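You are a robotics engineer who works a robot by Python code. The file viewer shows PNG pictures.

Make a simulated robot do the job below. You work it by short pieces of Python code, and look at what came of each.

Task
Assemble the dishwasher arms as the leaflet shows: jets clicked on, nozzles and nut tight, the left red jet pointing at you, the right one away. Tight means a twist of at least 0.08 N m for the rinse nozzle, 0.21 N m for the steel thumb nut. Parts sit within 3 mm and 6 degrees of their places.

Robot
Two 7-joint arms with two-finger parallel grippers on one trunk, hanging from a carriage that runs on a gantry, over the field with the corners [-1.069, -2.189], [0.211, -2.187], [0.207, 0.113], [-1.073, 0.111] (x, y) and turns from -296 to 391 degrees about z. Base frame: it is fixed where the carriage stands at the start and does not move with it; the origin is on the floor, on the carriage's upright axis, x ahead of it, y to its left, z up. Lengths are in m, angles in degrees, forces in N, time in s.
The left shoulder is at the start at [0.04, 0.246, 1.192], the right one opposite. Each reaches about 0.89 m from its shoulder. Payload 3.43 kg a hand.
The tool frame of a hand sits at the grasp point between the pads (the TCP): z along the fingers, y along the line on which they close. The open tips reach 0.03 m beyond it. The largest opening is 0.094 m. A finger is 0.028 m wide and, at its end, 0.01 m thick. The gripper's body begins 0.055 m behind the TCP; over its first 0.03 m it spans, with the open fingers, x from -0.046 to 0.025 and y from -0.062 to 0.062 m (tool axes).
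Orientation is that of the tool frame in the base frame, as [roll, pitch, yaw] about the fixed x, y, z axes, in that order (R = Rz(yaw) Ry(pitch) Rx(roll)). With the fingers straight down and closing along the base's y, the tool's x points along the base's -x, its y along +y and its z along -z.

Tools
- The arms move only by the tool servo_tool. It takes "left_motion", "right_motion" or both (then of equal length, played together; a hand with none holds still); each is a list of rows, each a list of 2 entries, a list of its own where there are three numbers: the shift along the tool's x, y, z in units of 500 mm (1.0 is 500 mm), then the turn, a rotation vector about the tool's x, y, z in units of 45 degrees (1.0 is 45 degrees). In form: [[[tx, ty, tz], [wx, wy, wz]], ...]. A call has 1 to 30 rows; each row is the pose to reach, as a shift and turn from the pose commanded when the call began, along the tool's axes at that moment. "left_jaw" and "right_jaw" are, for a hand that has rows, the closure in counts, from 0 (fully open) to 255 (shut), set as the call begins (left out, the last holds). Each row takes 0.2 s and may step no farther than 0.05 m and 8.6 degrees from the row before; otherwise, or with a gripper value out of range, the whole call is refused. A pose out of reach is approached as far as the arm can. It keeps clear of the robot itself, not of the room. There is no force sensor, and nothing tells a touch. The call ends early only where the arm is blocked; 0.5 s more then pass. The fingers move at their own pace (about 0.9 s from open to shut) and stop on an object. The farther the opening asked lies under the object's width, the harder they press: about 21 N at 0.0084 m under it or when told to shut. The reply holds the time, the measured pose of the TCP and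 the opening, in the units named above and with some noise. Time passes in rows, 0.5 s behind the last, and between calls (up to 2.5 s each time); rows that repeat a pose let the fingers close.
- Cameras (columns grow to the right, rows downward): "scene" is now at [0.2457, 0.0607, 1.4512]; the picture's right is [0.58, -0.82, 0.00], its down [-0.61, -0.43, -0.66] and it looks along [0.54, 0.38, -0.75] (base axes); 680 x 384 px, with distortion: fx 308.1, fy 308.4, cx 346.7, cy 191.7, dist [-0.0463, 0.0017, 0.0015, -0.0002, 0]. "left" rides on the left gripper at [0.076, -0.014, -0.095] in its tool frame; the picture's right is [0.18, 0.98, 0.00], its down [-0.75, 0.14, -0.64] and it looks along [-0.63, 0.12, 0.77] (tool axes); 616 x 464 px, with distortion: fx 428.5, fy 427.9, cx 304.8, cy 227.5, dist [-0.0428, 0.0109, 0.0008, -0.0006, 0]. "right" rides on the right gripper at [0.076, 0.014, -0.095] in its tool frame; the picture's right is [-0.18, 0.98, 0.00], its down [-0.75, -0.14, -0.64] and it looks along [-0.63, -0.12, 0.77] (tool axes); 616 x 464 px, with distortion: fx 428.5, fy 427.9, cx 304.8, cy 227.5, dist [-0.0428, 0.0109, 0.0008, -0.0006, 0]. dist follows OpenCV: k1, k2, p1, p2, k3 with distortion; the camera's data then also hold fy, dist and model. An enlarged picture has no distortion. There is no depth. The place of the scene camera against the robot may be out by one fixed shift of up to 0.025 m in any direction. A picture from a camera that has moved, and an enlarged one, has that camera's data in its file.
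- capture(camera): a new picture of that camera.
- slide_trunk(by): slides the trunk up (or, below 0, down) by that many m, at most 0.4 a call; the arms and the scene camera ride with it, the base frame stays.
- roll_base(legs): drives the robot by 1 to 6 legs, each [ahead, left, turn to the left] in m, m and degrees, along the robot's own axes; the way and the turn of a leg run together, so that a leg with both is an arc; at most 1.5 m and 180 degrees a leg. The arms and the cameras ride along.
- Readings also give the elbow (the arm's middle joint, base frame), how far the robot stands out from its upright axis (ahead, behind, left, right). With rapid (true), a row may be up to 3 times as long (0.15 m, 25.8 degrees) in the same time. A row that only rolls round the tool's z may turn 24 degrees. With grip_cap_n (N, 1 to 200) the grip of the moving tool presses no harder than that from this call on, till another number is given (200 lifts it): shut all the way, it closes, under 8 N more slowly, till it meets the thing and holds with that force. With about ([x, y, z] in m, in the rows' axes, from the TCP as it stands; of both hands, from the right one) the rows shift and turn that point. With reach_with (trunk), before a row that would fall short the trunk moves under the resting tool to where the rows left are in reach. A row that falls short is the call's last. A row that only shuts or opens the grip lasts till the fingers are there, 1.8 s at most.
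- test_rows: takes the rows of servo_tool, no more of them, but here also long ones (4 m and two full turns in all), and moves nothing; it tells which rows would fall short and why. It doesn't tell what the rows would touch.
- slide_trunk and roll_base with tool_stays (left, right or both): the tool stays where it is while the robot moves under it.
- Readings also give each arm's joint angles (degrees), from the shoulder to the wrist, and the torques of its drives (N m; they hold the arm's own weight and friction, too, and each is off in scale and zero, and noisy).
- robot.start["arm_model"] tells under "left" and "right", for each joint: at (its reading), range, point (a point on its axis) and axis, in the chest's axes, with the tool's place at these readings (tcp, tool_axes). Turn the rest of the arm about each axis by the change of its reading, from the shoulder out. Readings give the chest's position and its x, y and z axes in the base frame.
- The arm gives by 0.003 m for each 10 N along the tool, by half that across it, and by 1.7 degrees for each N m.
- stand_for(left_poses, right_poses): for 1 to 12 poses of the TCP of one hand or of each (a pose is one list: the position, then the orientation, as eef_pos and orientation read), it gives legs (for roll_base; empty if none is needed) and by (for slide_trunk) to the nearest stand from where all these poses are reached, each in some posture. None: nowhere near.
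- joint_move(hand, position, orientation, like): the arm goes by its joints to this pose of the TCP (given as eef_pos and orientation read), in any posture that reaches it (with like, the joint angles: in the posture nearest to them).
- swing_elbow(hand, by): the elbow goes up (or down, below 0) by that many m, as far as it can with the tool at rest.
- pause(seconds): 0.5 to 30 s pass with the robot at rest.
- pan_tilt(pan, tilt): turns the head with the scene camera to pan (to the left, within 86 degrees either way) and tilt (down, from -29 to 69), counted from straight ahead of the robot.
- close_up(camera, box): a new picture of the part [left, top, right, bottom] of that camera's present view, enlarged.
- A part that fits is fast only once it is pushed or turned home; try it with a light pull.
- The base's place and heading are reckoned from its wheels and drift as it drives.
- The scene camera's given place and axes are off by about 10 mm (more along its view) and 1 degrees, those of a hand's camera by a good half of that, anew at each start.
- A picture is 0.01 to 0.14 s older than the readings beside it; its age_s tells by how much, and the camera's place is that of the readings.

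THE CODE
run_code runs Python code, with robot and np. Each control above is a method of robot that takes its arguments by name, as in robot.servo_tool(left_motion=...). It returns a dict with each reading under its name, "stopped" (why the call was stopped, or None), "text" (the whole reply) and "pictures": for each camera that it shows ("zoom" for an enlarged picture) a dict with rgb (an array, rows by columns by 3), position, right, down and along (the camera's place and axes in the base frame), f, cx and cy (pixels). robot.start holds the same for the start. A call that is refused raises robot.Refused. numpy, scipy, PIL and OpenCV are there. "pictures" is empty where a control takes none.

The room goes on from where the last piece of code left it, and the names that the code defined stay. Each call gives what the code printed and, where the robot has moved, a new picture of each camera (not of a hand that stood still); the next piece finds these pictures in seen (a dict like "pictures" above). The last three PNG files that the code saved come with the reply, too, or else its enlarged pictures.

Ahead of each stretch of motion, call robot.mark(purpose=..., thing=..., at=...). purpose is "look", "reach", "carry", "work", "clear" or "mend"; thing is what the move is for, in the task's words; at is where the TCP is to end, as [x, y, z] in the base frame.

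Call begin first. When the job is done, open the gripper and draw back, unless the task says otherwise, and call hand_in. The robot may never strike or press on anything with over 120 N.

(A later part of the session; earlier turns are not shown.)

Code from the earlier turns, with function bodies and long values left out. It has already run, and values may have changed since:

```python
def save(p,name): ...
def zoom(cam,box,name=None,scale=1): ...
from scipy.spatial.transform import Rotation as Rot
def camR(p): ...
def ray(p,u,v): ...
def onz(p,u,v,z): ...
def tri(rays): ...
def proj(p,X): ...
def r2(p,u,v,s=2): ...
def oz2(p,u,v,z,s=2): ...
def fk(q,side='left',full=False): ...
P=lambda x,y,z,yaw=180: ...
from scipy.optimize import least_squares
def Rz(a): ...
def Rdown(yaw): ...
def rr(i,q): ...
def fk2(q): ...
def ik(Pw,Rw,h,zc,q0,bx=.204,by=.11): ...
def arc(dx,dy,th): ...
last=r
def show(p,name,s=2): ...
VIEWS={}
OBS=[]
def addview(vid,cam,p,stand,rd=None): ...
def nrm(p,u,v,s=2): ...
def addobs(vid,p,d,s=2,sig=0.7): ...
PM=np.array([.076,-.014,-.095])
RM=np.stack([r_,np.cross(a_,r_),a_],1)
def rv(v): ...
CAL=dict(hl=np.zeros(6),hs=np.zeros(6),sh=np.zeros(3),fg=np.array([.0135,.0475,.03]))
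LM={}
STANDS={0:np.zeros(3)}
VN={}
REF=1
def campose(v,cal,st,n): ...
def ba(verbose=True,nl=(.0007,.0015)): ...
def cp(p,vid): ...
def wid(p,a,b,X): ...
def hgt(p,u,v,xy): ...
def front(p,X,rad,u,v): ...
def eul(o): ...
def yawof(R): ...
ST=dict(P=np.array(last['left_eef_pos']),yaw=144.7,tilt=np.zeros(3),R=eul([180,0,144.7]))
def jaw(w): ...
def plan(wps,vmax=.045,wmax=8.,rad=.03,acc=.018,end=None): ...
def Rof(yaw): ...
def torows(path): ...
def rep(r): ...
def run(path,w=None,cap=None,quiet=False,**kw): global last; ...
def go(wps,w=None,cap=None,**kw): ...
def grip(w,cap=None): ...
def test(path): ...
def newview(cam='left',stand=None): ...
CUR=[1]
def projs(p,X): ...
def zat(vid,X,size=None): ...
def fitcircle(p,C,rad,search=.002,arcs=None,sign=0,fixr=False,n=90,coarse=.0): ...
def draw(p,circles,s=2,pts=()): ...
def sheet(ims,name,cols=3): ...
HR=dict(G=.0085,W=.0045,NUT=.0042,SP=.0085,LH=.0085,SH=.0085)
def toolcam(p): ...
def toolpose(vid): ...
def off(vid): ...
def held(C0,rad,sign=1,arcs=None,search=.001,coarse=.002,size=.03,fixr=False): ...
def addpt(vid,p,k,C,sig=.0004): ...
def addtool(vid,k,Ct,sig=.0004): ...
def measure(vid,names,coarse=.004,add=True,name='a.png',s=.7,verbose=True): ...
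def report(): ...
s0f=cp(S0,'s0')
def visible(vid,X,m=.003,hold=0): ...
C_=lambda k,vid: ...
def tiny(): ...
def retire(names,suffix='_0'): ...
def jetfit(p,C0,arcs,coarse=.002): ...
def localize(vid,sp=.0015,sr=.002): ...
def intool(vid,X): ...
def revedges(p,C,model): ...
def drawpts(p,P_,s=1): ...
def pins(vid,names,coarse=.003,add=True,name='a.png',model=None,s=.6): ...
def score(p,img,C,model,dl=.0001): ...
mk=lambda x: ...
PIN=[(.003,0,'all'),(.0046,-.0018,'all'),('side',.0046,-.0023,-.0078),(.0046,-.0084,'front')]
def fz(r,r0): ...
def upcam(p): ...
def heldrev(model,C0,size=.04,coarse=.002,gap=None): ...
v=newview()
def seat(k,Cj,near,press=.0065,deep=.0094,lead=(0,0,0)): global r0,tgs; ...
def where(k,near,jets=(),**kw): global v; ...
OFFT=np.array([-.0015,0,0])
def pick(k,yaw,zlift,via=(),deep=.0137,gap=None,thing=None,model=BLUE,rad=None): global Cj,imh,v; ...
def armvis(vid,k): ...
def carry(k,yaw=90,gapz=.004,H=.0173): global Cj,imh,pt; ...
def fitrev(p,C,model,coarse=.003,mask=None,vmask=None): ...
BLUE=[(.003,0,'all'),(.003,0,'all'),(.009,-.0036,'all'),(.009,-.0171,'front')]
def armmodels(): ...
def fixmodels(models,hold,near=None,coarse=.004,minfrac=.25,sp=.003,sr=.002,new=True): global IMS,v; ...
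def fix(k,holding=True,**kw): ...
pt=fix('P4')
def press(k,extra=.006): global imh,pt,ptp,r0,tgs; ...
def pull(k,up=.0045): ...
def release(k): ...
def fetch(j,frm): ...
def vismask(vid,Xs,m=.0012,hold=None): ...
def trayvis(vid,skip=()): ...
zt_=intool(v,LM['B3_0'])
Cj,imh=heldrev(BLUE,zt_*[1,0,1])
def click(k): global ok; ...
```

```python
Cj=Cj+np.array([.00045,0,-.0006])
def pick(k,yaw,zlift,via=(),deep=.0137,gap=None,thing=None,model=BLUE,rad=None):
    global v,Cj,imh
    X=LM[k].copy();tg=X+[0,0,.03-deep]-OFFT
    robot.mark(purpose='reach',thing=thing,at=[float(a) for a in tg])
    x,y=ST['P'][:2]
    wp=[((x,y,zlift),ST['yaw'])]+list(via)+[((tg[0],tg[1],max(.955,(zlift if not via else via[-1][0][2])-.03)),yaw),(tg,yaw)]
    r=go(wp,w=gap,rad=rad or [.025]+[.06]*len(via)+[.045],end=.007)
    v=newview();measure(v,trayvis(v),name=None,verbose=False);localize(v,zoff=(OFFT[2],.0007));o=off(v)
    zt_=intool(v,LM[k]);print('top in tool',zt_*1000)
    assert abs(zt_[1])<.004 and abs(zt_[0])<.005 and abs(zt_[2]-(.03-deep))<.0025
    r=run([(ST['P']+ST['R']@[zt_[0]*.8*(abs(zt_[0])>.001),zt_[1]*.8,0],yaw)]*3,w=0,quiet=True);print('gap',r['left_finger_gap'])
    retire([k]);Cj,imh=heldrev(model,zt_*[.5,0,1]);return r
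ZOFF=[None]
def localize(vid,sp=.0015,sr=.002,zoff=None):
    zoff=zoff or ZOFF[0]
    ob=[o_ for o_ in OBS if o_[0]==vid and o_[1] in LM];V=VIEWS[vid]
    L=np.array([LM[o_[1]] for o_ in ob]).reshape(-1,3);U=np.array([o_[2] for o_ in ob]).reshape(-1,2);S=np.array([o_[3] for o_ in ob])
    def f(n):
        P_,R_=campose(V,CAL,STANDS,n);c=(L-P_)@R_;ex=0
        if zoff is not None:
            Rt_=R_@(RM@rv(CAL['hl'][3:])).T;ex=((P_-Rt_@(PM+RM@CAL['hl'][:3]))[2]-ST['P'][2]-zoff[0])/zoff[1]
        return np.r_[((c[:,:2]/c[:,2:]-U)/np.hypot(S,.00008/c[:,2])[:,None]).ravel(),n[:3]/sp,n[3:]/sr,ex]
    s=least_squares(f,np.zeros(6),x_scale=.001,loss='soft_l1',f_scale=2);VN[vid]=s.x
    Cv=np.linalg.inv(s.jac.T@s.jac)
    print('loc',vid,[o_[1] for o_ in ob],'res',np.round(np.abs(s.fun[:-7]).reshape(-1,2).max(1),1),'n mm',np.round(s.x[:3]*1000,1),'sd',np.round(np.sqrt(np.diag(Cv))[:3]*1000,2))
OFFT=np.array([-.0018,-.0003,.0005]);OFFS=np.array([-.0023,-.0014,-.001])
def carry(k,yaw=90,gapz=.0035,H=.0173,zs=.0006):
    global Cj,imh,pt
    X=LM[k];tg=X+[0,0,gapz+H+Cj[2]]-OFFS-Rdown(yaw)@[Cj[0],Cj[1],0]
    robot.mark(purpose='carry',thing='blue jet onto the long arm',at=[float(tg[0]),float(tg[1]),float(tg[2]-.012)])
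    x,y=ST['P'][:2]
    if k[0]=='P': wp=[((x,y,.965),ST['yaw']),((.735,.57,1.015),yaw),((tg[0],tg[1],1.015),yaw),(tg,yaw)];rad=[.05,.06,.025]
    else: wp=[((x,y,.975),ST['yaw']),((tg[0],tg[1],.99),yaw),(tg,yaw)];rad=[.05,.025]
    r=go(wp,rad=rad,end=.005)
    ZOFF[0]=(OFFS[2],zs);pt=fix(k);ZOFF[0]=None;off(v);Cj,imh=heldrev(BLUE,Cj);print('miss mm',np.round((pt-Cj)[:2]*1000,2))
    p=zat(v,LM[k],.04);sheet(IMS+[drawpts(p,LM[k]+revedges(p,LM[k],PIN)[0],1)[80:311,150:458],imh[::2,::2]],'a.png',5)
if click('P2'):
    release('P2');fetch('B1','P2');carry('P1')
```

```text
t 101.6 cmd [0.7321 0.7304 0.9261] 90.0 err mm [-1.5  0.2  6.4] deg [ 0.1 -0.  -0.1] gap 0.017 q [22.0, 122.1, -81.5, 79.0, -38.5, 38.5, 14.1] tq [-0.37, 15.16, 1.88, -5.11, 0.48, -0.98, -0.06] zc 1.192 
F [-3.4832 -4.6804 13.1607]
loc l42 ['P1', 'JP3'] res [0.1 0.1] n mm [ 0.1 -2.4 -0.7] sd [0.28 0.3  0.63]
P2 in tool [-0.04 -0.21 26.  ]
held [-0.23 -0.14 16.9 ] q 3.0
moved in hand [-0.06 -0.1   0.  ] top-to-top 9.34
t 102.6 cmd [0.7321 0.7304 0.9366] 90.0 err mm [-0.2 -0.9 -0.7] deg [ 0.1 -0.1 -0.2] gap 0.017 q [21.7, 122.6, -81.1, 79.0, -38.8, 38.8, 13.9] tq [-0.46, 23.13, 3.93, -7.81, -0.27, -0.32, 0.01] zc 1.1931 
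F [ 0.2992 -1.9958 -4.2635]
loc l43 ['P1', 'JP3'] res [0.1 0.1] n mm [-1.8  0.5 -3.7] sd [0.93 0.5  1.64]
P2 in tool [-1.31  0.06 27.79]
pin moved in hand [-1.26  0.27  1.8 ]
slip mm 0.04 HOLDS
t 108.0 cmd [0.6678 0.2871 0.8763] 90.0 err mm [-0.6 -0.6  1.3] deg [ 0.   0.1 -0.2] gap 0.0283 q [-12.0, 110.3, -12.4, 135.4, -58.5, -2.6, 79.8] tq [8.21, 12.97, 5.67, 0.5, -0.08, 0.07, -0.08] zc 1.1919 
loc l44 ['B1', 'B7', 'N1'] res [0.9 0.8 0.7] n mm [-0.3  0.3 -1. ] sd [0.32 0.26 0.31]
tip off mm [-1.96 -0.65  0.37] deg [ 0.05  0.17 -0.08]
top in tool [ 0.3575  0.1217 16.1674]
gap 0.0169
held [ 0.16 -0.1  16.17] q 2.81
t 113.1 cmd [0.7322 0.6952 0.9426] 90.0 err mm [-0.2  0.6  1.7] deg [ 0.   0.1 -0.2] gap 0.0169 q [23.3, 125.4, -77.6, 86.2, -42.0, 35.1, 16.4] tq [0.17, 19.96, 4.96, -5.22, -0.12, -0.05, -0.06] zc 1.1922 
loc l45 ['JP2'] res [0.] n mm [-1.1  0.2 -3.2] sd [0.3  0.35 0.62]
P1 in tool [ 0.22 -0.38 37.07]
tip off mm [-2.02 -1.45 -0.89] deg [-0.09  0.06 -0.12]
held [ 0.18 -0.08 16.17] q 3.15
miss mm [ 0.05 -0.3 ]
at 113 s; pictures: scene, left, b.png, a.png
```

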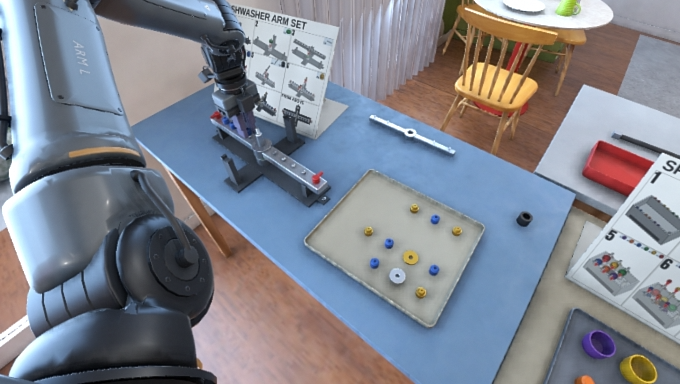

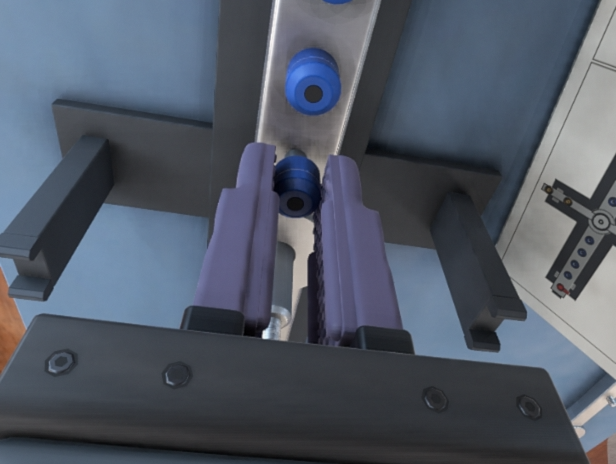

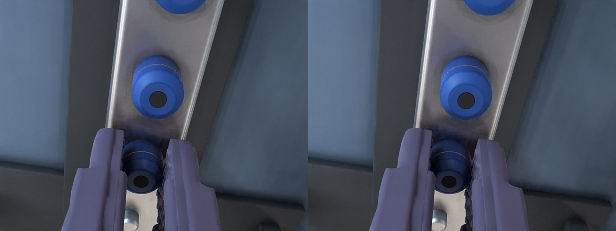

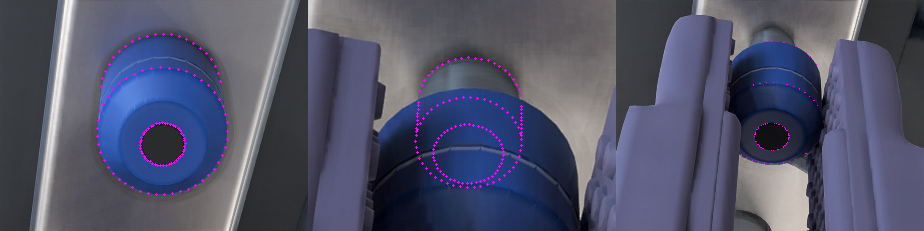

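```python
def click(k):
    global ok
    C2=None
    try:
        ZOFF[0]=(.006+OFFS[2],.0007);C2=press(k);o1={o_[1]:o_[2] for o_ in OBS if o_[0]==v}
        pa=zoom('left',[200,0,420,260])['rgb'];ok=False
        tt=(ptp[2]-Cj[2])-(C2[0]-ptp[0])/.755
        if np.abs(C2-Cj).max()<.0007 and .0072<tt<.0098:
            ZOFF[0]=(-.0045+OFFS[2],.003);pu=pull(k);o2={o_[1]:o_[2] for o_ in OBS if o_[0]==v}
            pb=zoom('left',[200,0,420,260])['rgb'];sheet([pa[::2,::2],pb[::2,::2]],'b.png')
            e={q:round(float(o2[q][1]-o1[q][1]),4) for q in o1 if q in o2};near=[abs(e[q]) for q in e if np.linalg.norm(LM[q]-LM[k])<.045]
            ok=len(near)>0 and max(near)<.006;print('shift',e,'HOLDS' if ok else 'CHECK')
        else: save(imh,'b.png');print('CHECK')
    finally: ZOFF[0]=None
    return ok
if click('P1'):
    release('P1');fetch('B6','P1');OFFS=np.array([-.0018,-.001,-.0007]);carry('Q1')
```

```text
t 114.7 cmd [0.7319 0.6952 0.9247] 90.0 err mm [-0.3 -0.1  6.5] deg [-0.2  0.  -0.1] gap 0.0169 q [24.0, 124.1, -78.9, 86.0, -41.1, 34.1, 16.7] tq [-1.37, 14.6, 2.19, -5.38, 0.2, -1.23, -0.06] zc 1.1924 
F [-3.0428 -5.848  14.4666]
loc l46 ['JP2'] res [0.] n mm [ 0.1 -0.6 -0.5] sd [0.29 0.39 0.7 ]
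P1 in tool [-0.03  0.03 25.1 ]
held [ 0.28 -0.06 16.17] q 2.57
moved in hand [0.1  0.02 0.  ] top-to-top 8.52
t 115.8 cmd [0.7319 0.6952 0.9352] 90.0 err mm [-1.5 -1.5 -0.3] deg [-0.1  0.  -0.1] gap 0.0169 q [23.9, 124.7, -78.6, 86.2, -41.3, 34.2, 16.7] tq [-0.46, 22.74, 4.75, -7.07, -0.39, -0.14, -0.07] zc 1.193 
F [ 1.0473 -1.2399 -4.9981]
loc l47 ['JP2'] res [0.] n mm [ 0.1 -0.1 -2.7] sd [1.06 1.46 2.65]
P1 in tool [-0.8  -0.12 26.05]
pin moved in hand [-0.77 -0.16  0.94]
shift {'JP2': 0.0021} HOLDS
t 121.4 cmd [0.7281 0.2377 0.8763] 90.0 err mm [-0.8  0.8  0.5] deg [-0.1 -0.1 -0.1] gap 0.028 q [-35.2, 123.1, 6.4, 124.0, -48.3, 5.4, 83.7] tq [12.79, 8.91, 5.32, -0.83, -0.08, -0.03, -0.04] zc 1.1931 
loc l48 ['W', 'B5', 'B6', 'B7', 'N1', 'N2'] res [0.3 0.1 1.  0.4 0.8 1. ] n mm [-1.2 -0.  -0.7] sd [0.2  0.17 0.21]
tip off mm [-1.62 -0.35 -1.  ] deg [-0.2   0.12 -0.17]
top in tool [-0.0037 -0.2139 14.7982]
gap 0.0173
held [ 0.42 -0.22 14.8 ] q 2.78
t 126.2 cmd [0.7321 0.5945 0.9409] 90.0 err mm [-1.   0.4  3.1] deg [-0.1 -0.1 -0.1] gap 0.0173 q [24.0, 128.9, -69.3, 103.6, -44.5, 25.8, 28.7] tq [1.25, 17.89, 5.79, -3.75, -0.09, -0.01, 0.05] zc 1.1925 
loc l49 ['Q2', 'Q3'] res [0.3 0.5] n mm [-1.2 -0.1 -1.5] sd [0.41 0.65 0.59]
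Q1 in tool [ 0.31  0.07 35.63]
tip off mm [-2.1  -0.89 -0.66] deg [-0.05 -0.08 -0.11]
held [ 0.48 -0.2  14.8 ] q 2.98
miss mm [-0.17  0.27]
at 126 s; pictures: scene, left, b.png, a.png
```

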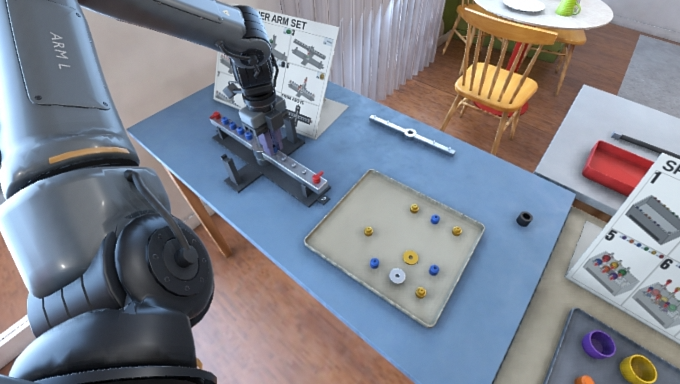

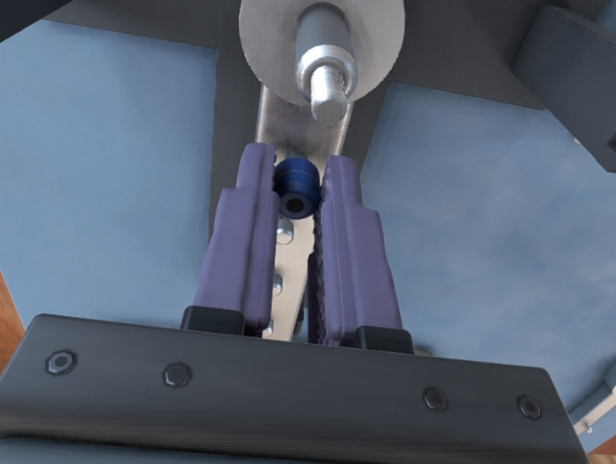

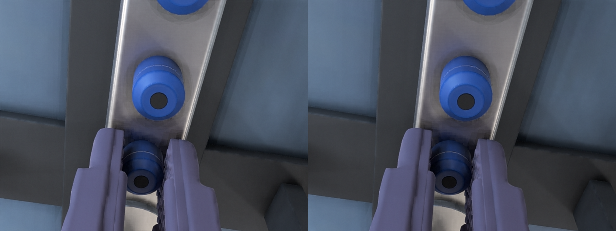

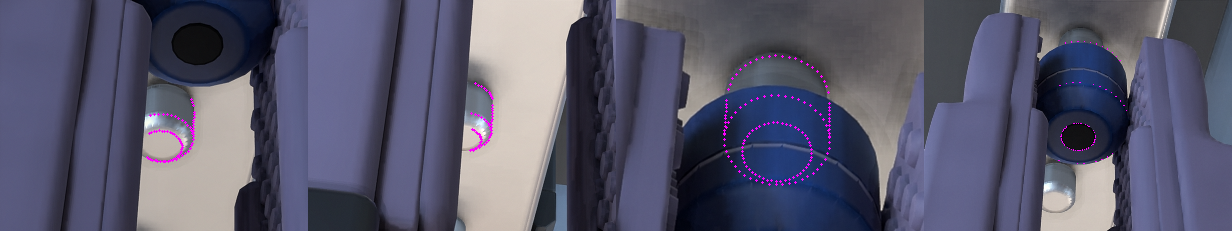

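```python
if click('Q1'):
    release('Q1');fetch('B7','Q1');carry('Q2')
```

```text
t 127.8 cmd [0.7323 0.5944 0.9231] 90.0 err mm [-1.7  1.1  8.5] deg [-0.2  0.  -0.1] gap 0.0173 q [24.1, 127.5, -70.2, 103.2, -43.8, 24.9, 28.8] tq [-1.01, 11.21, 3.26, -3.97, 0.65, -1.04, -0.05] zc 1.1928 
F [-5.353  -3.5782 18.5123]
loc l50 ['Q2', 'Q3'] res [0.3 0.5] n mm [-0.5 -0.9 -2. ] sd [0.39 0.74 0.67]
Q1 in tool [ 0.26  0.03 24.01]
held [ 0.46 -0.22 14.8 ] q 2.95
moved in hand [-0.02 -0.02  0.  ] top-to-top 8.94
t 128.7 cmd [0.7323 0.5944 0.9336] 90.0 err mm [-0.3  0.3  1. ] deg [-0.2  0.  -0.2] gap 0.0173 q [24.1, 128.0, -70.0, 103.3, -43.9, 25.3, 28.6] tq [1.08, 18.75, 6.36, -5.01, -0.14, 0.04, -0.06] zc 1.1924 
F [ 0.0744 -0.2362 -2.8345]
loc l51 ['Q2'] res [0.] n mm [ 1.4 -3.4 -3.4] sd [1.39 2.71 2.69]
Q1 in tool [ 2.99 -3.9  26.26]
pin moved in hand [ 2.73 -3.93  2.25]
shift {'Q2': -0.0235} CHECK
at 129 s; pictures: scene, left, b.png
```

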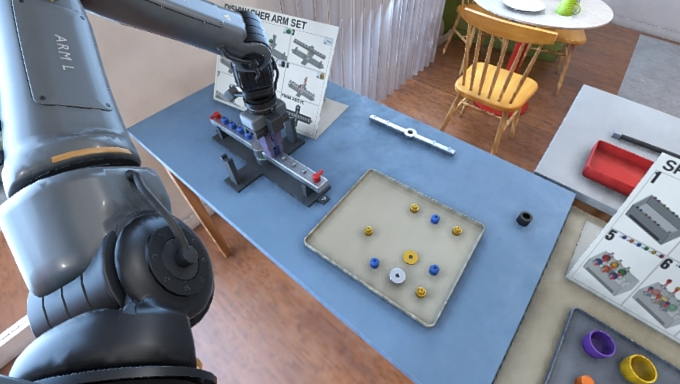

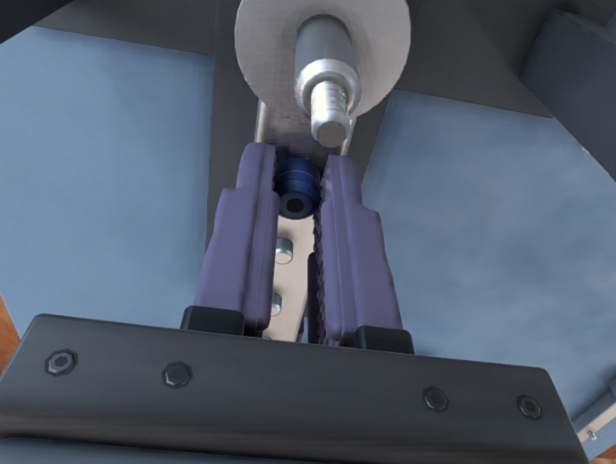

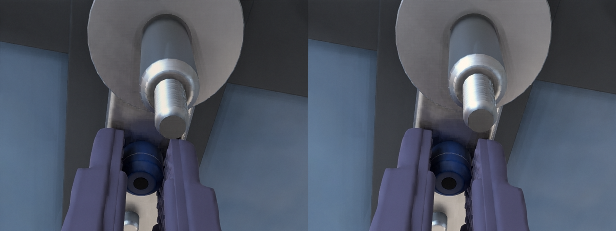

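```python
OBS[:]=[o_ for o_ in OBS if o_[0]!=v]
OFFT=np.array([-.0018,-.0003,.0001])
release('Q1');fetch('B7','Q1');carry('Q2')
```

```text
t 133.4 cmd [0.6712 0.2341 0.8767] 90.0 err mm [-1.8  0.  -0. ] deg [ 0.1 -0.1 -0.1] gap 0.0283 q [-34.0, 118.7, 9.0, 134.3, -53.7, -1.2, 90.0] tq [11.08, 8.82, 5.57, 0.08, -0.07, 0.0, -0.03] zc 1.1921 
loc l52 ['B7', 'N1'] res [0.1 0.1] n mm [-1.4 -0.7  0.4] sd [0.3  0.26 0.24]
tip off mm [-2.49 -0.83 -0.27] deg [ 0.04 -0.04 -0.11]
top in tool [ 0.5451  0.6932 15.9355]
gap 0.0174
held [-0.47 -0.06 15.94] q 2.78
t 138.3 cmd [0.732  0.5604 0.942 ] 90.0 err mm [-1.3 -0.   0.5] deg [ 0.1 -0.1 -0.1] gap 0.0174 q [27.6, 128.1, -66.2, 108.2, -49.7, 22.3, 31.7] tq [1.74, 16.71, 6.67, -3.42, -0.17, 0.06, 0.01] zc 1.1913 
loc l53 ['Q3', 'Q4', 'JQ1'] res [1.5 0.6 0.5] n mm [ 0.3 -0.8 -1.7] sd [0.3  0.27 0.49]
Q2 in tool [-0.63  0.54 36.37]
tip off mm [-2.39 -0.83 -1.07] deg [ 0.01  0.03 -0.27]
held [-0.41 -0.04 15.94] q 3.04
miss mm [-0.23  0.58]
at 138 s; pictures: scene, left, a.png
```

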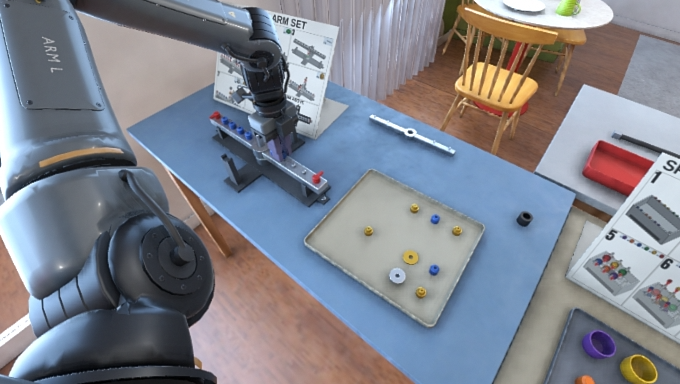

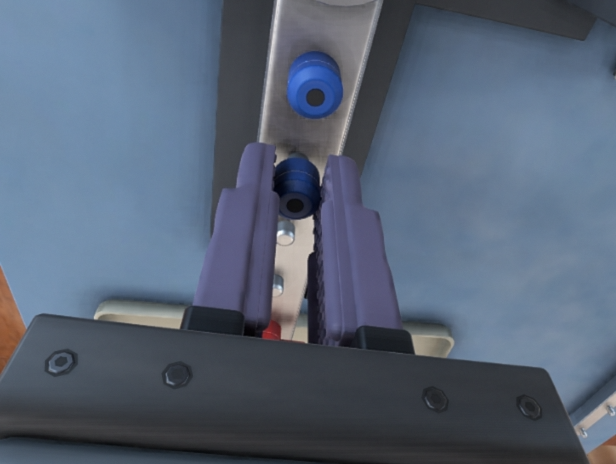

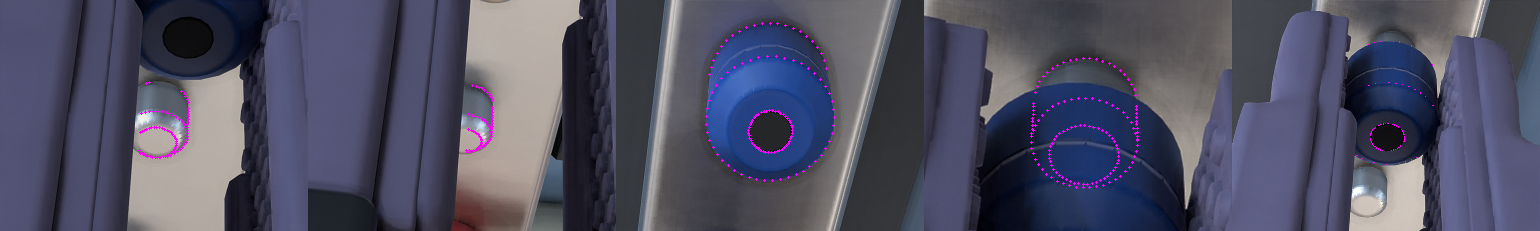

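```python
if click('Q2'):
    release('Q2');fetch('B5','Q2');OFFS=np.array([-.0022,-.0009,-.0009]);carry('Q3')
```

```text
t 139.9 cmd [0.7325 0.5602 0.9246] 90.0 err mm [-1.8  0.5  5.7] deg [ 0.   0.  -0.1] gap 0.0174 q [27.6, 126.7, -67.2, 107.8, -48.8, 21.1, 31.9] tq [-0.44, 11.78, 3.81, -3.77, 0.35, -0.9, -0.02] zc 1.1916 
F [-4.4696 -3.3924 16.2027]
loc l54 ['Q3', 'Q4', 'JQ1'] res [0.5 0.6 0.6] n mm [-0.6 -0.6 -0.5] sd [0.28 0.25 0.48]
Q2 in tool [-0.27 -0.11 25.06]
held [-0.43 -0.06 15.94] q 2.99
moved in hand [-0.02 -0.02  0.  ] top-to-top 9.33
t 140.8 cmd [0.7325 0.5602 0.9351] 90.0 err mm [-2.2 -0.7 -0.7] deg [-0.1  0.  -0.1] gap 0.0174 q [27.6, 127.2, -66.8, 107.9, -49.1, 21.7, 31.7] tq [1.26, 17.71, 6.87, -3.93, -0.23, 0.11, -0.03] zc 1.1912 
F [ 0.3351 -0.1988 -2.0206]
loc l55 ['Q3', 'Q4', 'JQ1'] res [0.1 0.3 0.1] n mm [-0.1 -3.  -5.8] sd [0.9  0.4  1.59]
Q2 in tool [ 0.64 -0.22 23.78]
pin moved in hand [ 0.9  -0.11 -1.28]
shift {'Q3': 0.0017, 'Q4': 0.0036, 'JQ1': -0.003} HOLDS
t 146.0 cmd [0.8455 0.1923 0.8767] 90.0 err mm [ 0.6 -0.3  0.6] deg [ 0.1  0.2 -0.2] gap 0.0284 q [-53.2, 131.5, 21.8, 97.4, -49.0, 18.7, 76.5] tq [16.93, 6.57, 6.5, -2.53, 0.0, -0.01, 0.03] zc 1.1918 
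loc l56 ['B5', 'N2', 'N3'] res [0.5 0.3 0.4] n mm [ 0.5 -0.6  0.3] sd [0.26 0.19 0.36]
tip off mm [-0.87 -0.91  0.82] deg [ 0.02 -0.02 -0.2 ]
top in tool [ 0.6109 -0.9267 17.0175]
gap 0.017
held [ 0.25 -0.1  17.02] q 2.83
t 150.6 cmd [0.7325 0.5246 0.9433] 90.0 err mm [-1.5  0.2  0.3] deg [ 0.1  0.2 -0.2] gap 0.017 q [28.6, 126.9, -62.2, 112.5, -53.0, 19.6, 36.3] tq [2.09, 15.83, 6.31, -2.85, -0.05, 0.06, 0.02] zc 1.1917 
loc l57 ['Q4', 'JQ2', 'JQ5'] res [0.4 0.4 0.4] n mm [ 0.5 -1.6 -0.8] sd [0.3  0.26 0.46]
Q3 in tool [ 0.29 -0.06 37.89]
tip off mm [-2.23 -0.96 -0.83] deg [ 0.14  0.07 -0.24]
held [ 0.35 -0.08 17.02] q 3.02
miss mm [-0.06  0.02]
at 151 s; pictures: scene, left, b.png, a.png
```

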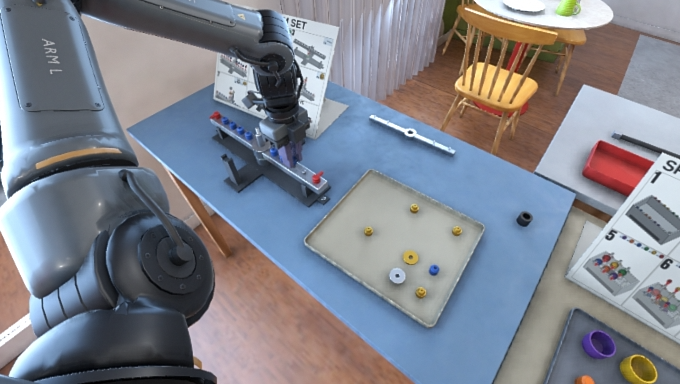

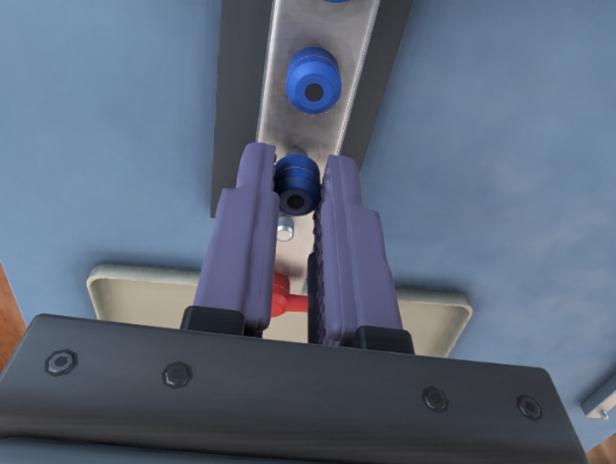

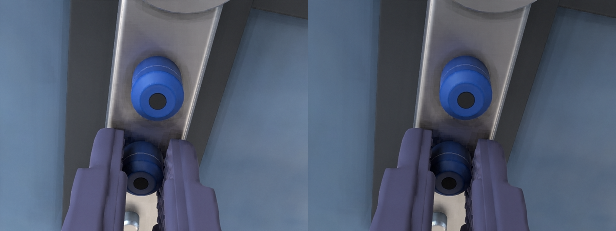

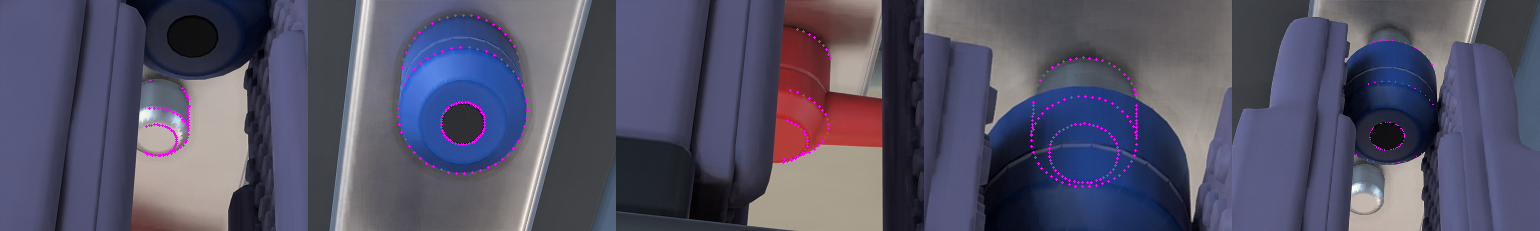

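```python
if click('Q3'):
    release('Q3');fetch('B8','Q3');carry('Q4')
```

```text
t 152.1 cmd [0.7325 0.5246 0.9254] 90.0 err mm [-0.5 -0.4  7.4] deg [ 0.   0.2 -0.2] gap 0.017 q [28.5, 125.5, -63.3, 112.1, -52.1, 18.3, 36.4] tq [-0.69, 11.01, 4.44, -3.32, 0.31, -0.82, 0.01] zc 1.1929 
F [-4.0585 -2.7054 14.8032]
loc l58 ['Q4', 'JQ2', 'JQ5'] res [0.4 0.3 0.9] n mm [-0.2 -1.2 -0.8] sd [0.28 0.25 0.48]
Q3 in tool [ 0.59 -0.14 25.86]
held [ 0.33 -0.1  17.02] q 2.98
moved in hand [-0.02 -0.02  0.  ] top-to-top 9.18
t 153.0 cmd [0.7325 0.5246 0.9359] 90.0 err mm [-0.9 -1.1 -0.8] deg [ 0.   0.2 -0.2] gap 0.017 q [28.6, 125.9, -63.0, 112.1, -52.2, 18.7, 36.3] tq [2.21, 16.45, 7.82, -3.48, -0.16, 0.2, -0.06] zc 1.1924 
F [ 0.5393  0.4206 -4.1236]
loc l59 ['Q4', 'JQ2', 'JQ5'] res [0.6 0.1 1. ] n mm [-0.9 -1.2 -5.5] sd [0.91 0.47 1.6 ]
Q3 in tool [ 0.8  -0.15 25.56]
pin moved in hand [ 0.22 -0.01 -0.29]
shift {'Q4': 0.0008, 'JQ2': -0.0014, 'JQ5': 0.0021} HOLDS
t 158.0 cmd [0.7351 0.1319 0.8767] 90.0 err mm [-3.  -0.5  1.5] deg [ 0.2 -0.1  0.2] gap 0.028 q [-52.3, 135.3, 27.6, 117.0, -49.4, 9.2, 96.7] tq [16.87, 4.56, 6.22, -1.08, -0.16, -0.01, -0.09] zc 1.1901 
loc l60 ['W', 'B8', 'N3', 'N4'] res [0.1 0.4 0.2 0.3] n mm [-0.8 -1.4 -1.1] sd [0.21 0.25 0.21]
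tip off mm [-2.83 -1.76  0.63] deg [0.25 0.01 0.25]
top in tool [ 1.5131  1.032  16.8407]
gap 0.0172
held [-0.34 -0.1  16.84] q 2.69
t 162.3 cmd [0.7326 0.4902 0.9431] 90.0 err mm [-2.   1.   0.7] deg [-0.  -0.   0.1] gap 0.0172 q [28.6, 125.4, -58.1, 116.1, -55.3, 17.5, 41.6] tq [2.29, 15.47, 6.67, -2.6, 0.03, -0.04, 0.01] zc 1.1904 
loc l61 ['JQ3', 'JQ5'] res [0.6 1.1] n mm [-0.1 -1.6 -1.8] sd [0.31 0.29 0.47]
Q4 in tool [-0.42  0.84 37.58]
tip off mm [-3.14 -0.83 -0.97] deg [ 0.06 -0.04  0.03]
held [-0.24 -0.12 16.84] q 2.94
miss mm [-0.18  0.96]
at 162 s; pictures: scene, left, b.png, a.png
```

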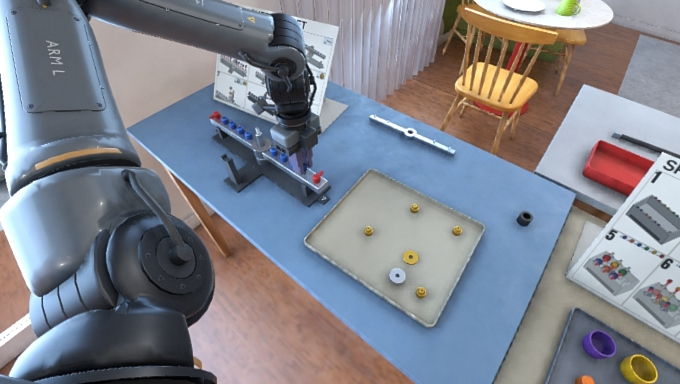

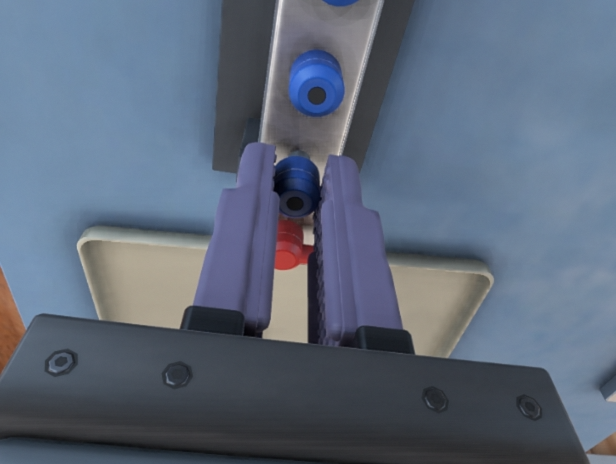

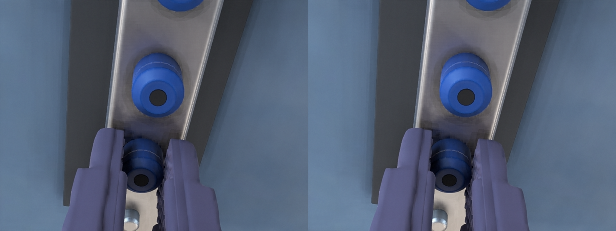

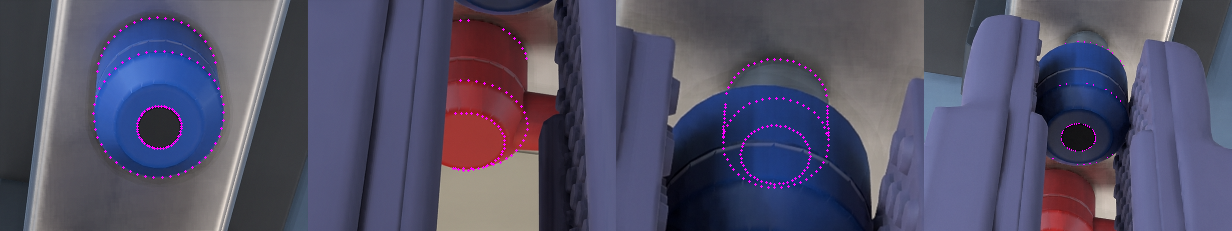

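```python
if click('Q4'): release('Q4')
q0=np.array(last['left_joint angles'])
sh_axis=None
for h in(-35.3,-42,-47,-52,-57):
    print('h',h)
    for n,Pw in {'spacer':(.974,.033,.875),'spacerhi':(.974,.033,.96),'short':(1.0624,.398,.872),'shorthi':(1.0624,.398,.95),'spinhi':(.73,.644,1.02),'spin':(.73,.644,.94),'near':(.61,.644,1.0),'near0':(.61,.644,.96),'far':(.85,.644,.96),'N4':(.677,.128,.875)}.items():
        q,e,el=ik(Pw,Rdown(90),h,1.192,q0); print('  ',n,np.round(q),round(e,1),end='\n')
```

```text
t 163.8 cmd [0.7335 0.49   0.9254] 90.0 err mm [-1.7 -0.7  8. ] deg [-0.1  0.2  0.1] gap 0.0172 q [28.1, 123.9, -59.0, 115.4, -54.6, 16.5, 41.5] tq [0.32, 11.36, 3.77, -3.85, 0.61, -1.23, -0.04] zc 1.1932 
F [-5.8501 -3.3026 16.2313]
loc l62 ['JQ3', 'JQ5'] res [0.6 1.1] n mm [-1.4 -1.3 -1.7] sd [0.29 0.28 0.49]
Q4 in tool [-0.13 -0.23 25.63]
held [-0.26 -0.18 16.84] q 2.97
moved in hand [-0.02 -0.06  0.  ] top-to-top 8.97
t 164.6 cmd [0.7335 0.49   0.9359] 90.0 err mm [-1.4  1.1 -1.4] deg [-0.1  0.2  0.1] gap 0.0172 q [28.2, 124.3, -58.6, 115.4, -54.8, 16.8, 41.4] tq [3.82, 15.48, 8.24, -3.81, 0.42, -0.04, 0.01] zc 1.1927 
F [-1.4808  0.9181 -3.2237]
loc l63 ['JQ3', 'JQ5'] res [0.1 0.2] n mm [-0.9 -1.7 -4.4] sd [0.95 0.53 1.44]
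Q4 in tool [ 0.38 -0.24 24.91]
pin moved in hand [ 0.51 -0.02 -0.72]
shift {'JQ3': -0.0017, 'JQ5': 0.0011} HOLDS
h -35.3
   spacer [  93.   15. -145.   26.  -62.   48.   58.] 0.0
   spacerhi [ 100.   14. -147.   26.  -71.   53.   51.] 0.1
   short [ 68.  42.  15.  10.   0. -84. -99.] 1.4
   shorthi [  98.   45. -147.   18.  -70.   49.   17.] 35.1
   spinhi [ 30. 133. -67.  94. -59.  34.  15.] 0.0
   spin [ 32. 126. -75.  95. -51.  27.  18.] 0.0
   near [ 51. 146. -80. 112. -64.  24.  10.] 0.0
   near0 [ 49. 143. -86. 113. -56.  21.  12.] 0.0
   far [ -3. 117. -47.  69. -50.  42.  19.] 0.0
   N4 [ 102.   59. -115.  125.  -75.   -3.   99.] 0.0
h -42
   spacer [  92.   32. -115.   35.  -77.   20.   47.] 0.0
   spacerhi [ 105.   32. -129.   42.  -78.   31.   51.] 0.0
   short [ 59.  53.  23.  14. -36. -86. -69.] 0.0
   shorthi [-64. 130. -18.  40.  -6.  66.  74.] 0.0
   spinhi [ 38. 138. -78.  94. -59.  34.  11.] 0.0
   spin [ 39. 132. -88.  95. -48.  28.  16.] 0.0
   near [ 69. 147. -82. 103. -84.  16.  -0.] 20.0
   near0 [  -1.  142. -107.  114.   13.   30.   34.] 0.0
   far [ 14. 119. -69.  71. -47.  43.  18.] 0.0
   N4 [ 106.   70. -119.  130.  -75.   -5.  101.] 0.0
h -47
   spacer [  94.   45. -114.   48.  -76.   16.   52.] 0.0
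   spacerhi [ 109.   43. -129.   53.  -78.   26.   55.] 0.0
   short [-66. 121. -17.  45.  -6.  56.  72.] 8.7
   shorthi [-57. 123. -19.  43. -21.  63.  60.] 0.0
   spinhi [ 44. 142. -85.  92. -60.  34.   8.] 0.0
   spin [ 42. 136. -96.  94. -45.  30.  15.] 0.0
   near [ -13.  139. -122.  111.   39.   32.   42.] 0.0
   near0 [  -3.  138. -119.  111.   25.   29.   37.] 0.0
   far [ 24. 121. -82.  70. -45.  43.  17.] 0.0
   N4 [ 106.   79. -119.  134.  -78.   -7.  101.] 0.0
h -52
   spacer [  94.   55. -111.   56.  -77.   12.   54.] 0.0
   spacerhi [ 114.   53. -132.   61.  -78.   23.   57.] 0.0
   short [-63. 115. -21.  43.  -7.  58.  70.] 0.0
   shorthi [-46. 119. -31.  47. -18.  62.  61.] 0.0
   spinhi [ 52. 146. -90.  88. -68.  31.   1.] 0.0
   spin [  24.  137. -110.   95.  -12.   37.   30.] 0.0
   near [  -4.  137. -132.  108.   37.   34.   40.] 0.0
   near0 [   6.  138. -129.  109.   24.   31.   35.] 0.0
   far [ 33. 124. -94.  69. -45.  44.  15.] 0.0
   N4 [ 79.  88. -90. 137. -82.  -9. 100.] 0.0
h -57
   spacer [  98.   65. -115.   63.  -76.   11.   56.] 0.0
   spacerhi [-45. 129.  10.  74. -56.  36.  72.] 0.0
   short [-52. 109. -30.  44. -13.  57.  63.] 0.0
   shorthi [-34. 113. -38.  46. -31.  60.  48.] 0.0
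   spinhi [  11.  141. -123.   93.   15.   46.   43.] 0.0
   spin [  27.  138. -121.   92.   -6.   39.   31.] 0.0
   near [   3.  135. -143.  105.   40.   34.   41.] 0.0
   near0 [  11.  135. -141.  105.   30.   31.   36.] 0.0
   far [  42.  127. -103.   66.  -46.   45.   11.] 0.0
   N4 [ 11. 105. -33. 141. -65.  -7. 101.] 0.0
at 166 s; pictures: scene, left, b.png
```

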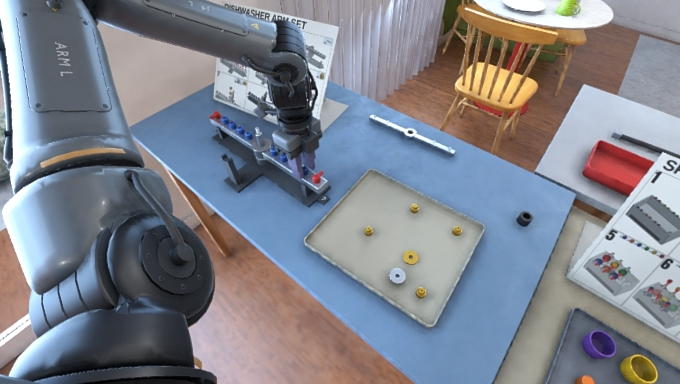

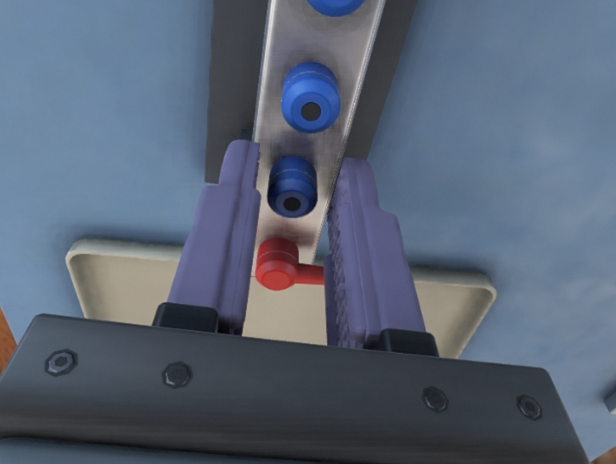

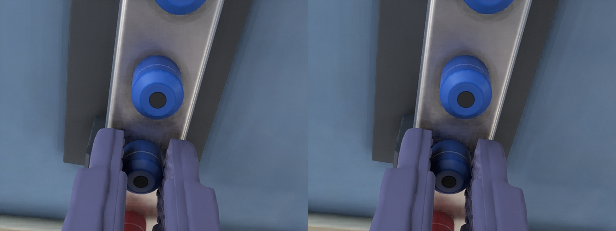

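```python
cb=np.array([.2037,.1117,0])
def testh(h,wps,pre=(),h0=None):
    dh=(h0 or last['robot x, y, heading'][2])-h
    path=list(pre)+[(cb+Rz(dh)@(np.array(p)-cb),y+dh) for p,y in wps]
    try: print(h,robot.test_rows(left_motion=torows(path))['text'])
    except Exception as e: print(h,'ERR',e)
x,y=ST['P'][:2]
for h in(-50,-53,-56):
    testh(h,[((.974,.033,.96),90),((.974,.033,.875),90),((.974,.033,.96),90),((.74,.55,1.03),90),((.73,.644,1.03),90),((.73,.644,.94),90),((.73,.644,1.03),90),((1.0624,.398,.95),94),((1.0624,.398,.872),94),((1.0624,.398,.95),94),((.76,.52,1.02),180),((.73,.644,1.02),180),((.73,.644,.955),180)],pre=[((x,y,1.0),90)])
    testh(h,[((.73,.644,1.03),90),((.61,.644,1.0),90),((.61,.644,.965),90),((.61,.644,1.02),90),((.677,.128,.96),90),((.677,.128,.875),90),((.677,.128,.96),90),((.85,.644,1.02),90),((.85,.644,.965),90)],pre=[((x,y,1.0),90)])
tiny()
```

```text
-50 every row is in reach
-50 left hand would fall short: row 3, 4, 5, 6, 7, 8, 9, 10 (row 3: joint 2, 5 at its end (1 is at the shoulder); short by 0.095 m and 0.0 degrees; another posture of the arm reaches the last pose; with reach_with the robot looks for a place from which the rows are in reach)
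-53 every row is in reach
-53 left hand would fall short: row 3, 4, 5, 6, 7, 8, 9 (row 3: joint 2, 5 at its end (1 is at the shoulder); short by 0.116 m and 0.0 degrees; another posture of the arm reaches the last pose; with reach_with the robot looks for a place from which the rows are in reach)
-56 left hand would fall short: row 5, 6, 7, 8, 13, 14 (row 5: joint 2, 5 at its end (1 is at the shoulder); short by 0.045 m and 0.0 degrees; another posture of the arm reaches the last pose; with reach_with the robot looks for a place from which the rows are in reach)
-56 left hand would fall short: row 2, 3, 4, 5, 6, 7, 8, 9 (row 2: joint 2, 5 at its end (1 is at the shoulder); short by 0.105 m and 5.0 degrees; another posture of the arm reaches the last pose; with reach_with the robot looks for a place from which the rows are in reach)
at 166 s; pictures: scene, z.png
```

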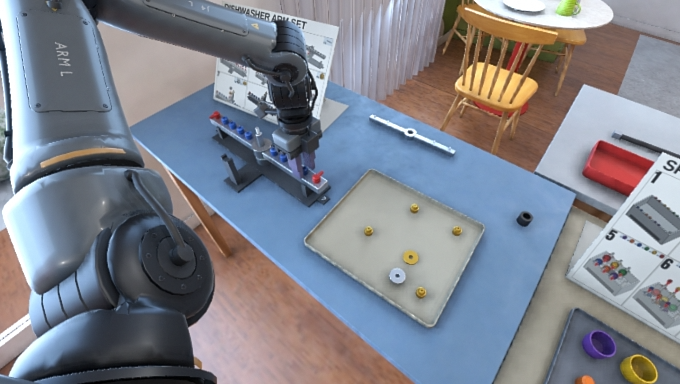

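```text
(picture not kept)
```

```python
for h in(-35.3,-31):
    testh(h,[((.73,.644,1.03),90),((.61,.644,1.02),90),((.61,.644,.965),90),((.61,.644,1.02),90),((.677,.128,.96),90),((.677,.128,.875),90),((.677,.128,.96),90),((.85,.644,1.02),90),((.85,.644,.965),90),((.85,.644,1.02),90),((.846,.139,.96),90),((.846,.139,.875),90)],pre=[((x,y,1.0),90)])
r=go([((x+.004,y-.008,1.0),90)] if False else [((x,y,.965),90),((x+.02,y-.03,.995),90)],rad=.02)
SP=LM['SP'];robot.mark(purpose='reach',thing='black spacer',at=[float(SP[0]),float(SP[1]),.876])
def turnbase(by):
    global last
    r0=last;h0=r0['robot x, y, heading'];r=robot.roll_base(legs=[[0,0,by]]);last=r;h1=r['robot x, y, heading'];print(h0,h1,r['stopped'])
    dh=h1[2]-h0[2];ST['P']=np.r_[h1[:2],0]+Rz(dh)@(ST['P']-np.r_[h0[:2],0]);ST['yaw']+=dh;ST['R']=Rof(ST['yaw']);rep(r)
    CUR[0]+=1;STANDS[CUR[0]]=STANDS.get(CUR[0]-1,np.zeros(3)).copy()
turnbase(-15.3)
```

```text
-35.3 every row is in reach
-31 every row is in reach
t 167.3 cmd [0.7535 0.46   0.995 ] 90.0 err mm [-0.7  0.8  2.3] deg [0.1 0.1 0.1] gap 0.0284 q [25.4, 126.0, -45.0, 114.9, -63.2, 23.0, 44.4] tq [3.33, 14.75, 6.97, -3.35, -0.09, 0.1, 0.07] zc 1.1929 
[0.204, 0.1118, -35.2] [0.2023, 0.1117, -50.9] None
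t 168.7 cmd [0.8255 0.2982 0.995 ] 74.3 err mm [0.6 6.8 1.6] deg [0.1 0.1 0.6] gap 0.0284 q [25.4, 126.0, -45.2, 114.8, -63.1, 23.0, 44.3] tq [3.75, 15.34, 6.78, -3.52, 0.02, 0.12, -0.08] zc 1.1929
at 169 s; pictures: scene, right, left
```

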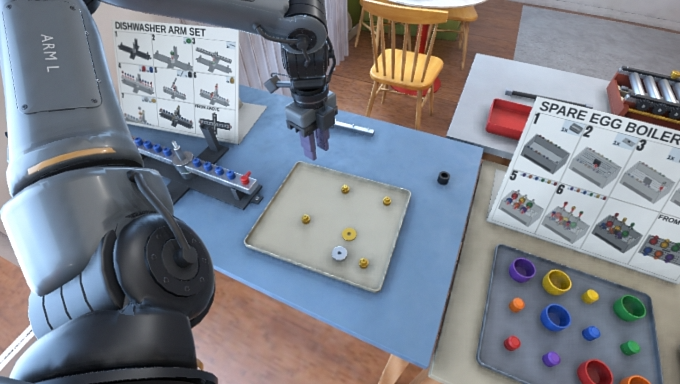

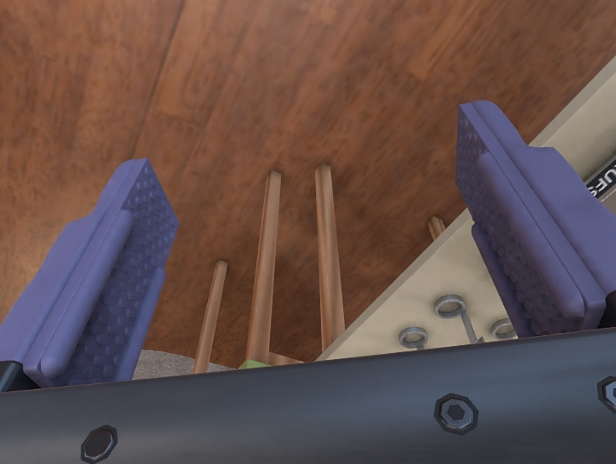

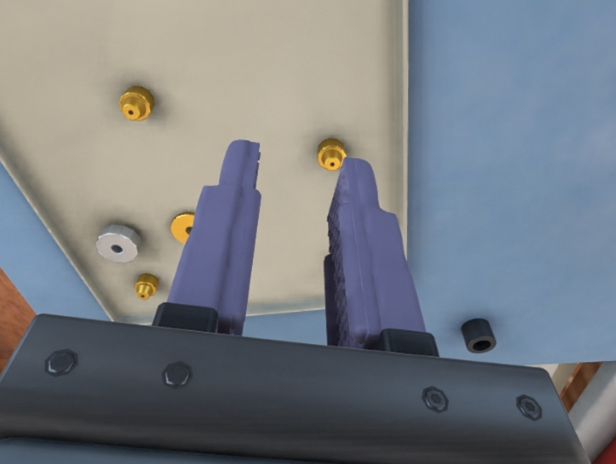

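```python
v=newview();measure(v,['N1','N2','N4','SP'],name=None,coarse=.008)
localize(v,sp=.006,sr=.006);Tt,Rt_=toolpose(v);print(Tt,yawof(Rt_),last['left_eef_pos'],last['left_orientation'],VN[v])
def register(vids):
    """planar drift of the present stand, from the hand's pictures and its readings"""
    A=[];B=[];dy=[]
    for vid in vids:
        Tt,Rt_=toolpose(vid);V=VIEWS[vid];Rn=V['R']@RM.T
        A.append((np.array(V['rd']['left_eef_pos'])-[.0005,0,0]+V['pos']-Rn@PM)/2);B.append(Tt);dy.append(np.radians((yawof(Rt_)-yawof(Rn)+180)%360-180))
    A=np.array(A);B=np.array(B);c=np.array([.2,.11,0])
    f=lambda s:np.r_[(((A-c)@rv([0,0,s[2]]).T+c+[s[0],s[1],0]-B)[:,:2]/.0007).ravel(),(np.array(dy)-s[2])/.002,s[:2]/.004]
    s=least_squares(f,np.zeros(3),x_scale=.001).x;STANDS[CUR[0]]=s;print('stand',s[:2]*1000,np.degrees(s[2]))
    for vid in vids: localize(vid)
register([v]);Tt,Rt_=toolpose(v)
def toworld(Pm,Rm=None):
    s=STANDS.get(CUR[0],np.zeros(3)) if CUR[0]!=REF else np.zeros(3);c=np.array([.2,.11,0]);Q=rv([0,0,s[2]])
    return Q@(np.array(Pm)-c)+c+[s[0],s[1],0],(Q@Rm if Rm is not None else None)
def rep(r):
    Pm,Rm=toworld(r['left_eef_pos'],eul(r['left_orientation']))
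    e=np.degrees(Rot.from_matrix(Rm@ST['R'].T).as_rotvec())
    print('t',r['time'],'cmd',ST['P'],round(ST['yaw'],1),'err mm',np.round((Pm-ST['P'])*1000,1),'deg',np.round(e,1),'gap',r['left_finger_gap'],'q',np.round(r['left_joint angles']),'tq7',r['left_joint torques'][6],'STOP '+str(r['stopped']) if r['stopped'] else '')
ST['P']=np.r_[(Tt-Rz(-15)@[-.0018,-.0003,0])[:2],ST['P'][2]];ST['yaw']=yawof(Rt_);ST['R']=Rof(ST['yaw']);rep(last)
print(LM['SP']);tiny()
```

```text
N1 d mm [0.12 0.52 0.  ] r 1.52 inl 1.0 
N2 d mm [0.66 0.47 0.  ] r 1.51 inl 1.0 
N4 d mm [0.56 0.64 0.  ] r 1.55 inl 0.99 
SP d mm [0.59 0.56 0.  ] r 8.64 inl 0.98 
loc l64 ['N1', 'N2', 'N4', 'SP'] res [0.6 0.5 0.7 0.5] n mm [-0.4 -0.1 -1.2] sd [0.38 0.32 0.51]
[0.8245 0.3039 0.9953] 74.91107265283932 [0.8261, 0.305, 0.9966] [-179.9, -0.1, 74.9] [-0.0004 -0.0001 -0.0012 -0.0034  0.0009  0.    ]
stand [-0.7831 -0.6881] -0.0039010883013831823
loc l64 ['N1', 'N2', 'N4', 'SP'] res [1.1 0.8 0.7 0.4] n mm [ 0.3  0.4 -0.8] sd [0.35 0.27 0.44]
t 168.7 cmd [0.8263 0.3036 0.995 ] 74.9 err mm [-0.9  0.6  1.6] deg [ 0.1  0.1 -0. ] gap 0.0284 q [ 25. 126. -45. 115. -63.  23.  44.] tq7 -0.08 
[0.9753 0.0326 0.861 ]
at 169 s; pictures: z.png
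```

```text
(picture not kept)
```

```python
vs=newview('scene');sf=cp(VIEWS[vs]['full'],vs)
bl=onz(sf,488,220,.84);tl=tri([ray(sf,538,96),ray(s0f,622,103)]);print(bl,tl)
assert bl[1]<-.06 and tl[0][1]<-.06
X=LM['SP'].copy();deep=.014;tg=X+[0,0,.03-deep]-OFFT
r=go([((tg[0],tg[1],.965),90),(tg+[0,0,.0],90)],w=.044,rad=.05,end=.007)
v=newview();measure(v,['SP'],name='a.png');localize(v,zoff=(0,.0008));o=off(v);zt_=intool(v,LM['SP']);print(zt_*1000)
```

```text
[ 0.8975 -0.0929  0.84  ] (array([ 1.1212, -0.1074,  1.0405]), [np.float64(5.257781376758003e-05), np.float64(5.257781376761107e-05)])
t 172.4 cmd [0.9771 0.0329 0.8769] 90.0 err mm [-0.4  0.9  0.9] deg [ 0.1 -0.  -0. ] gap 0.0443 q [-67. 137.  22.  64. -47.  36.  76.] tq7 -0.02 
SP d mm [-0.54  0.36  0.  ] r 8.71 inl 1.0 
loc l66 ['SP'] res [0.] n mm [ 0.5 -0.2  0.2] sd [0.31 0.57 0.69]
tip off mm [-0.35  0.13  0.  ] deg [ 0.13 -0.06  0.07]
[-0.3937 -1.4356 15.8999]
at 172 s; pictures: scene, left, a.png
```

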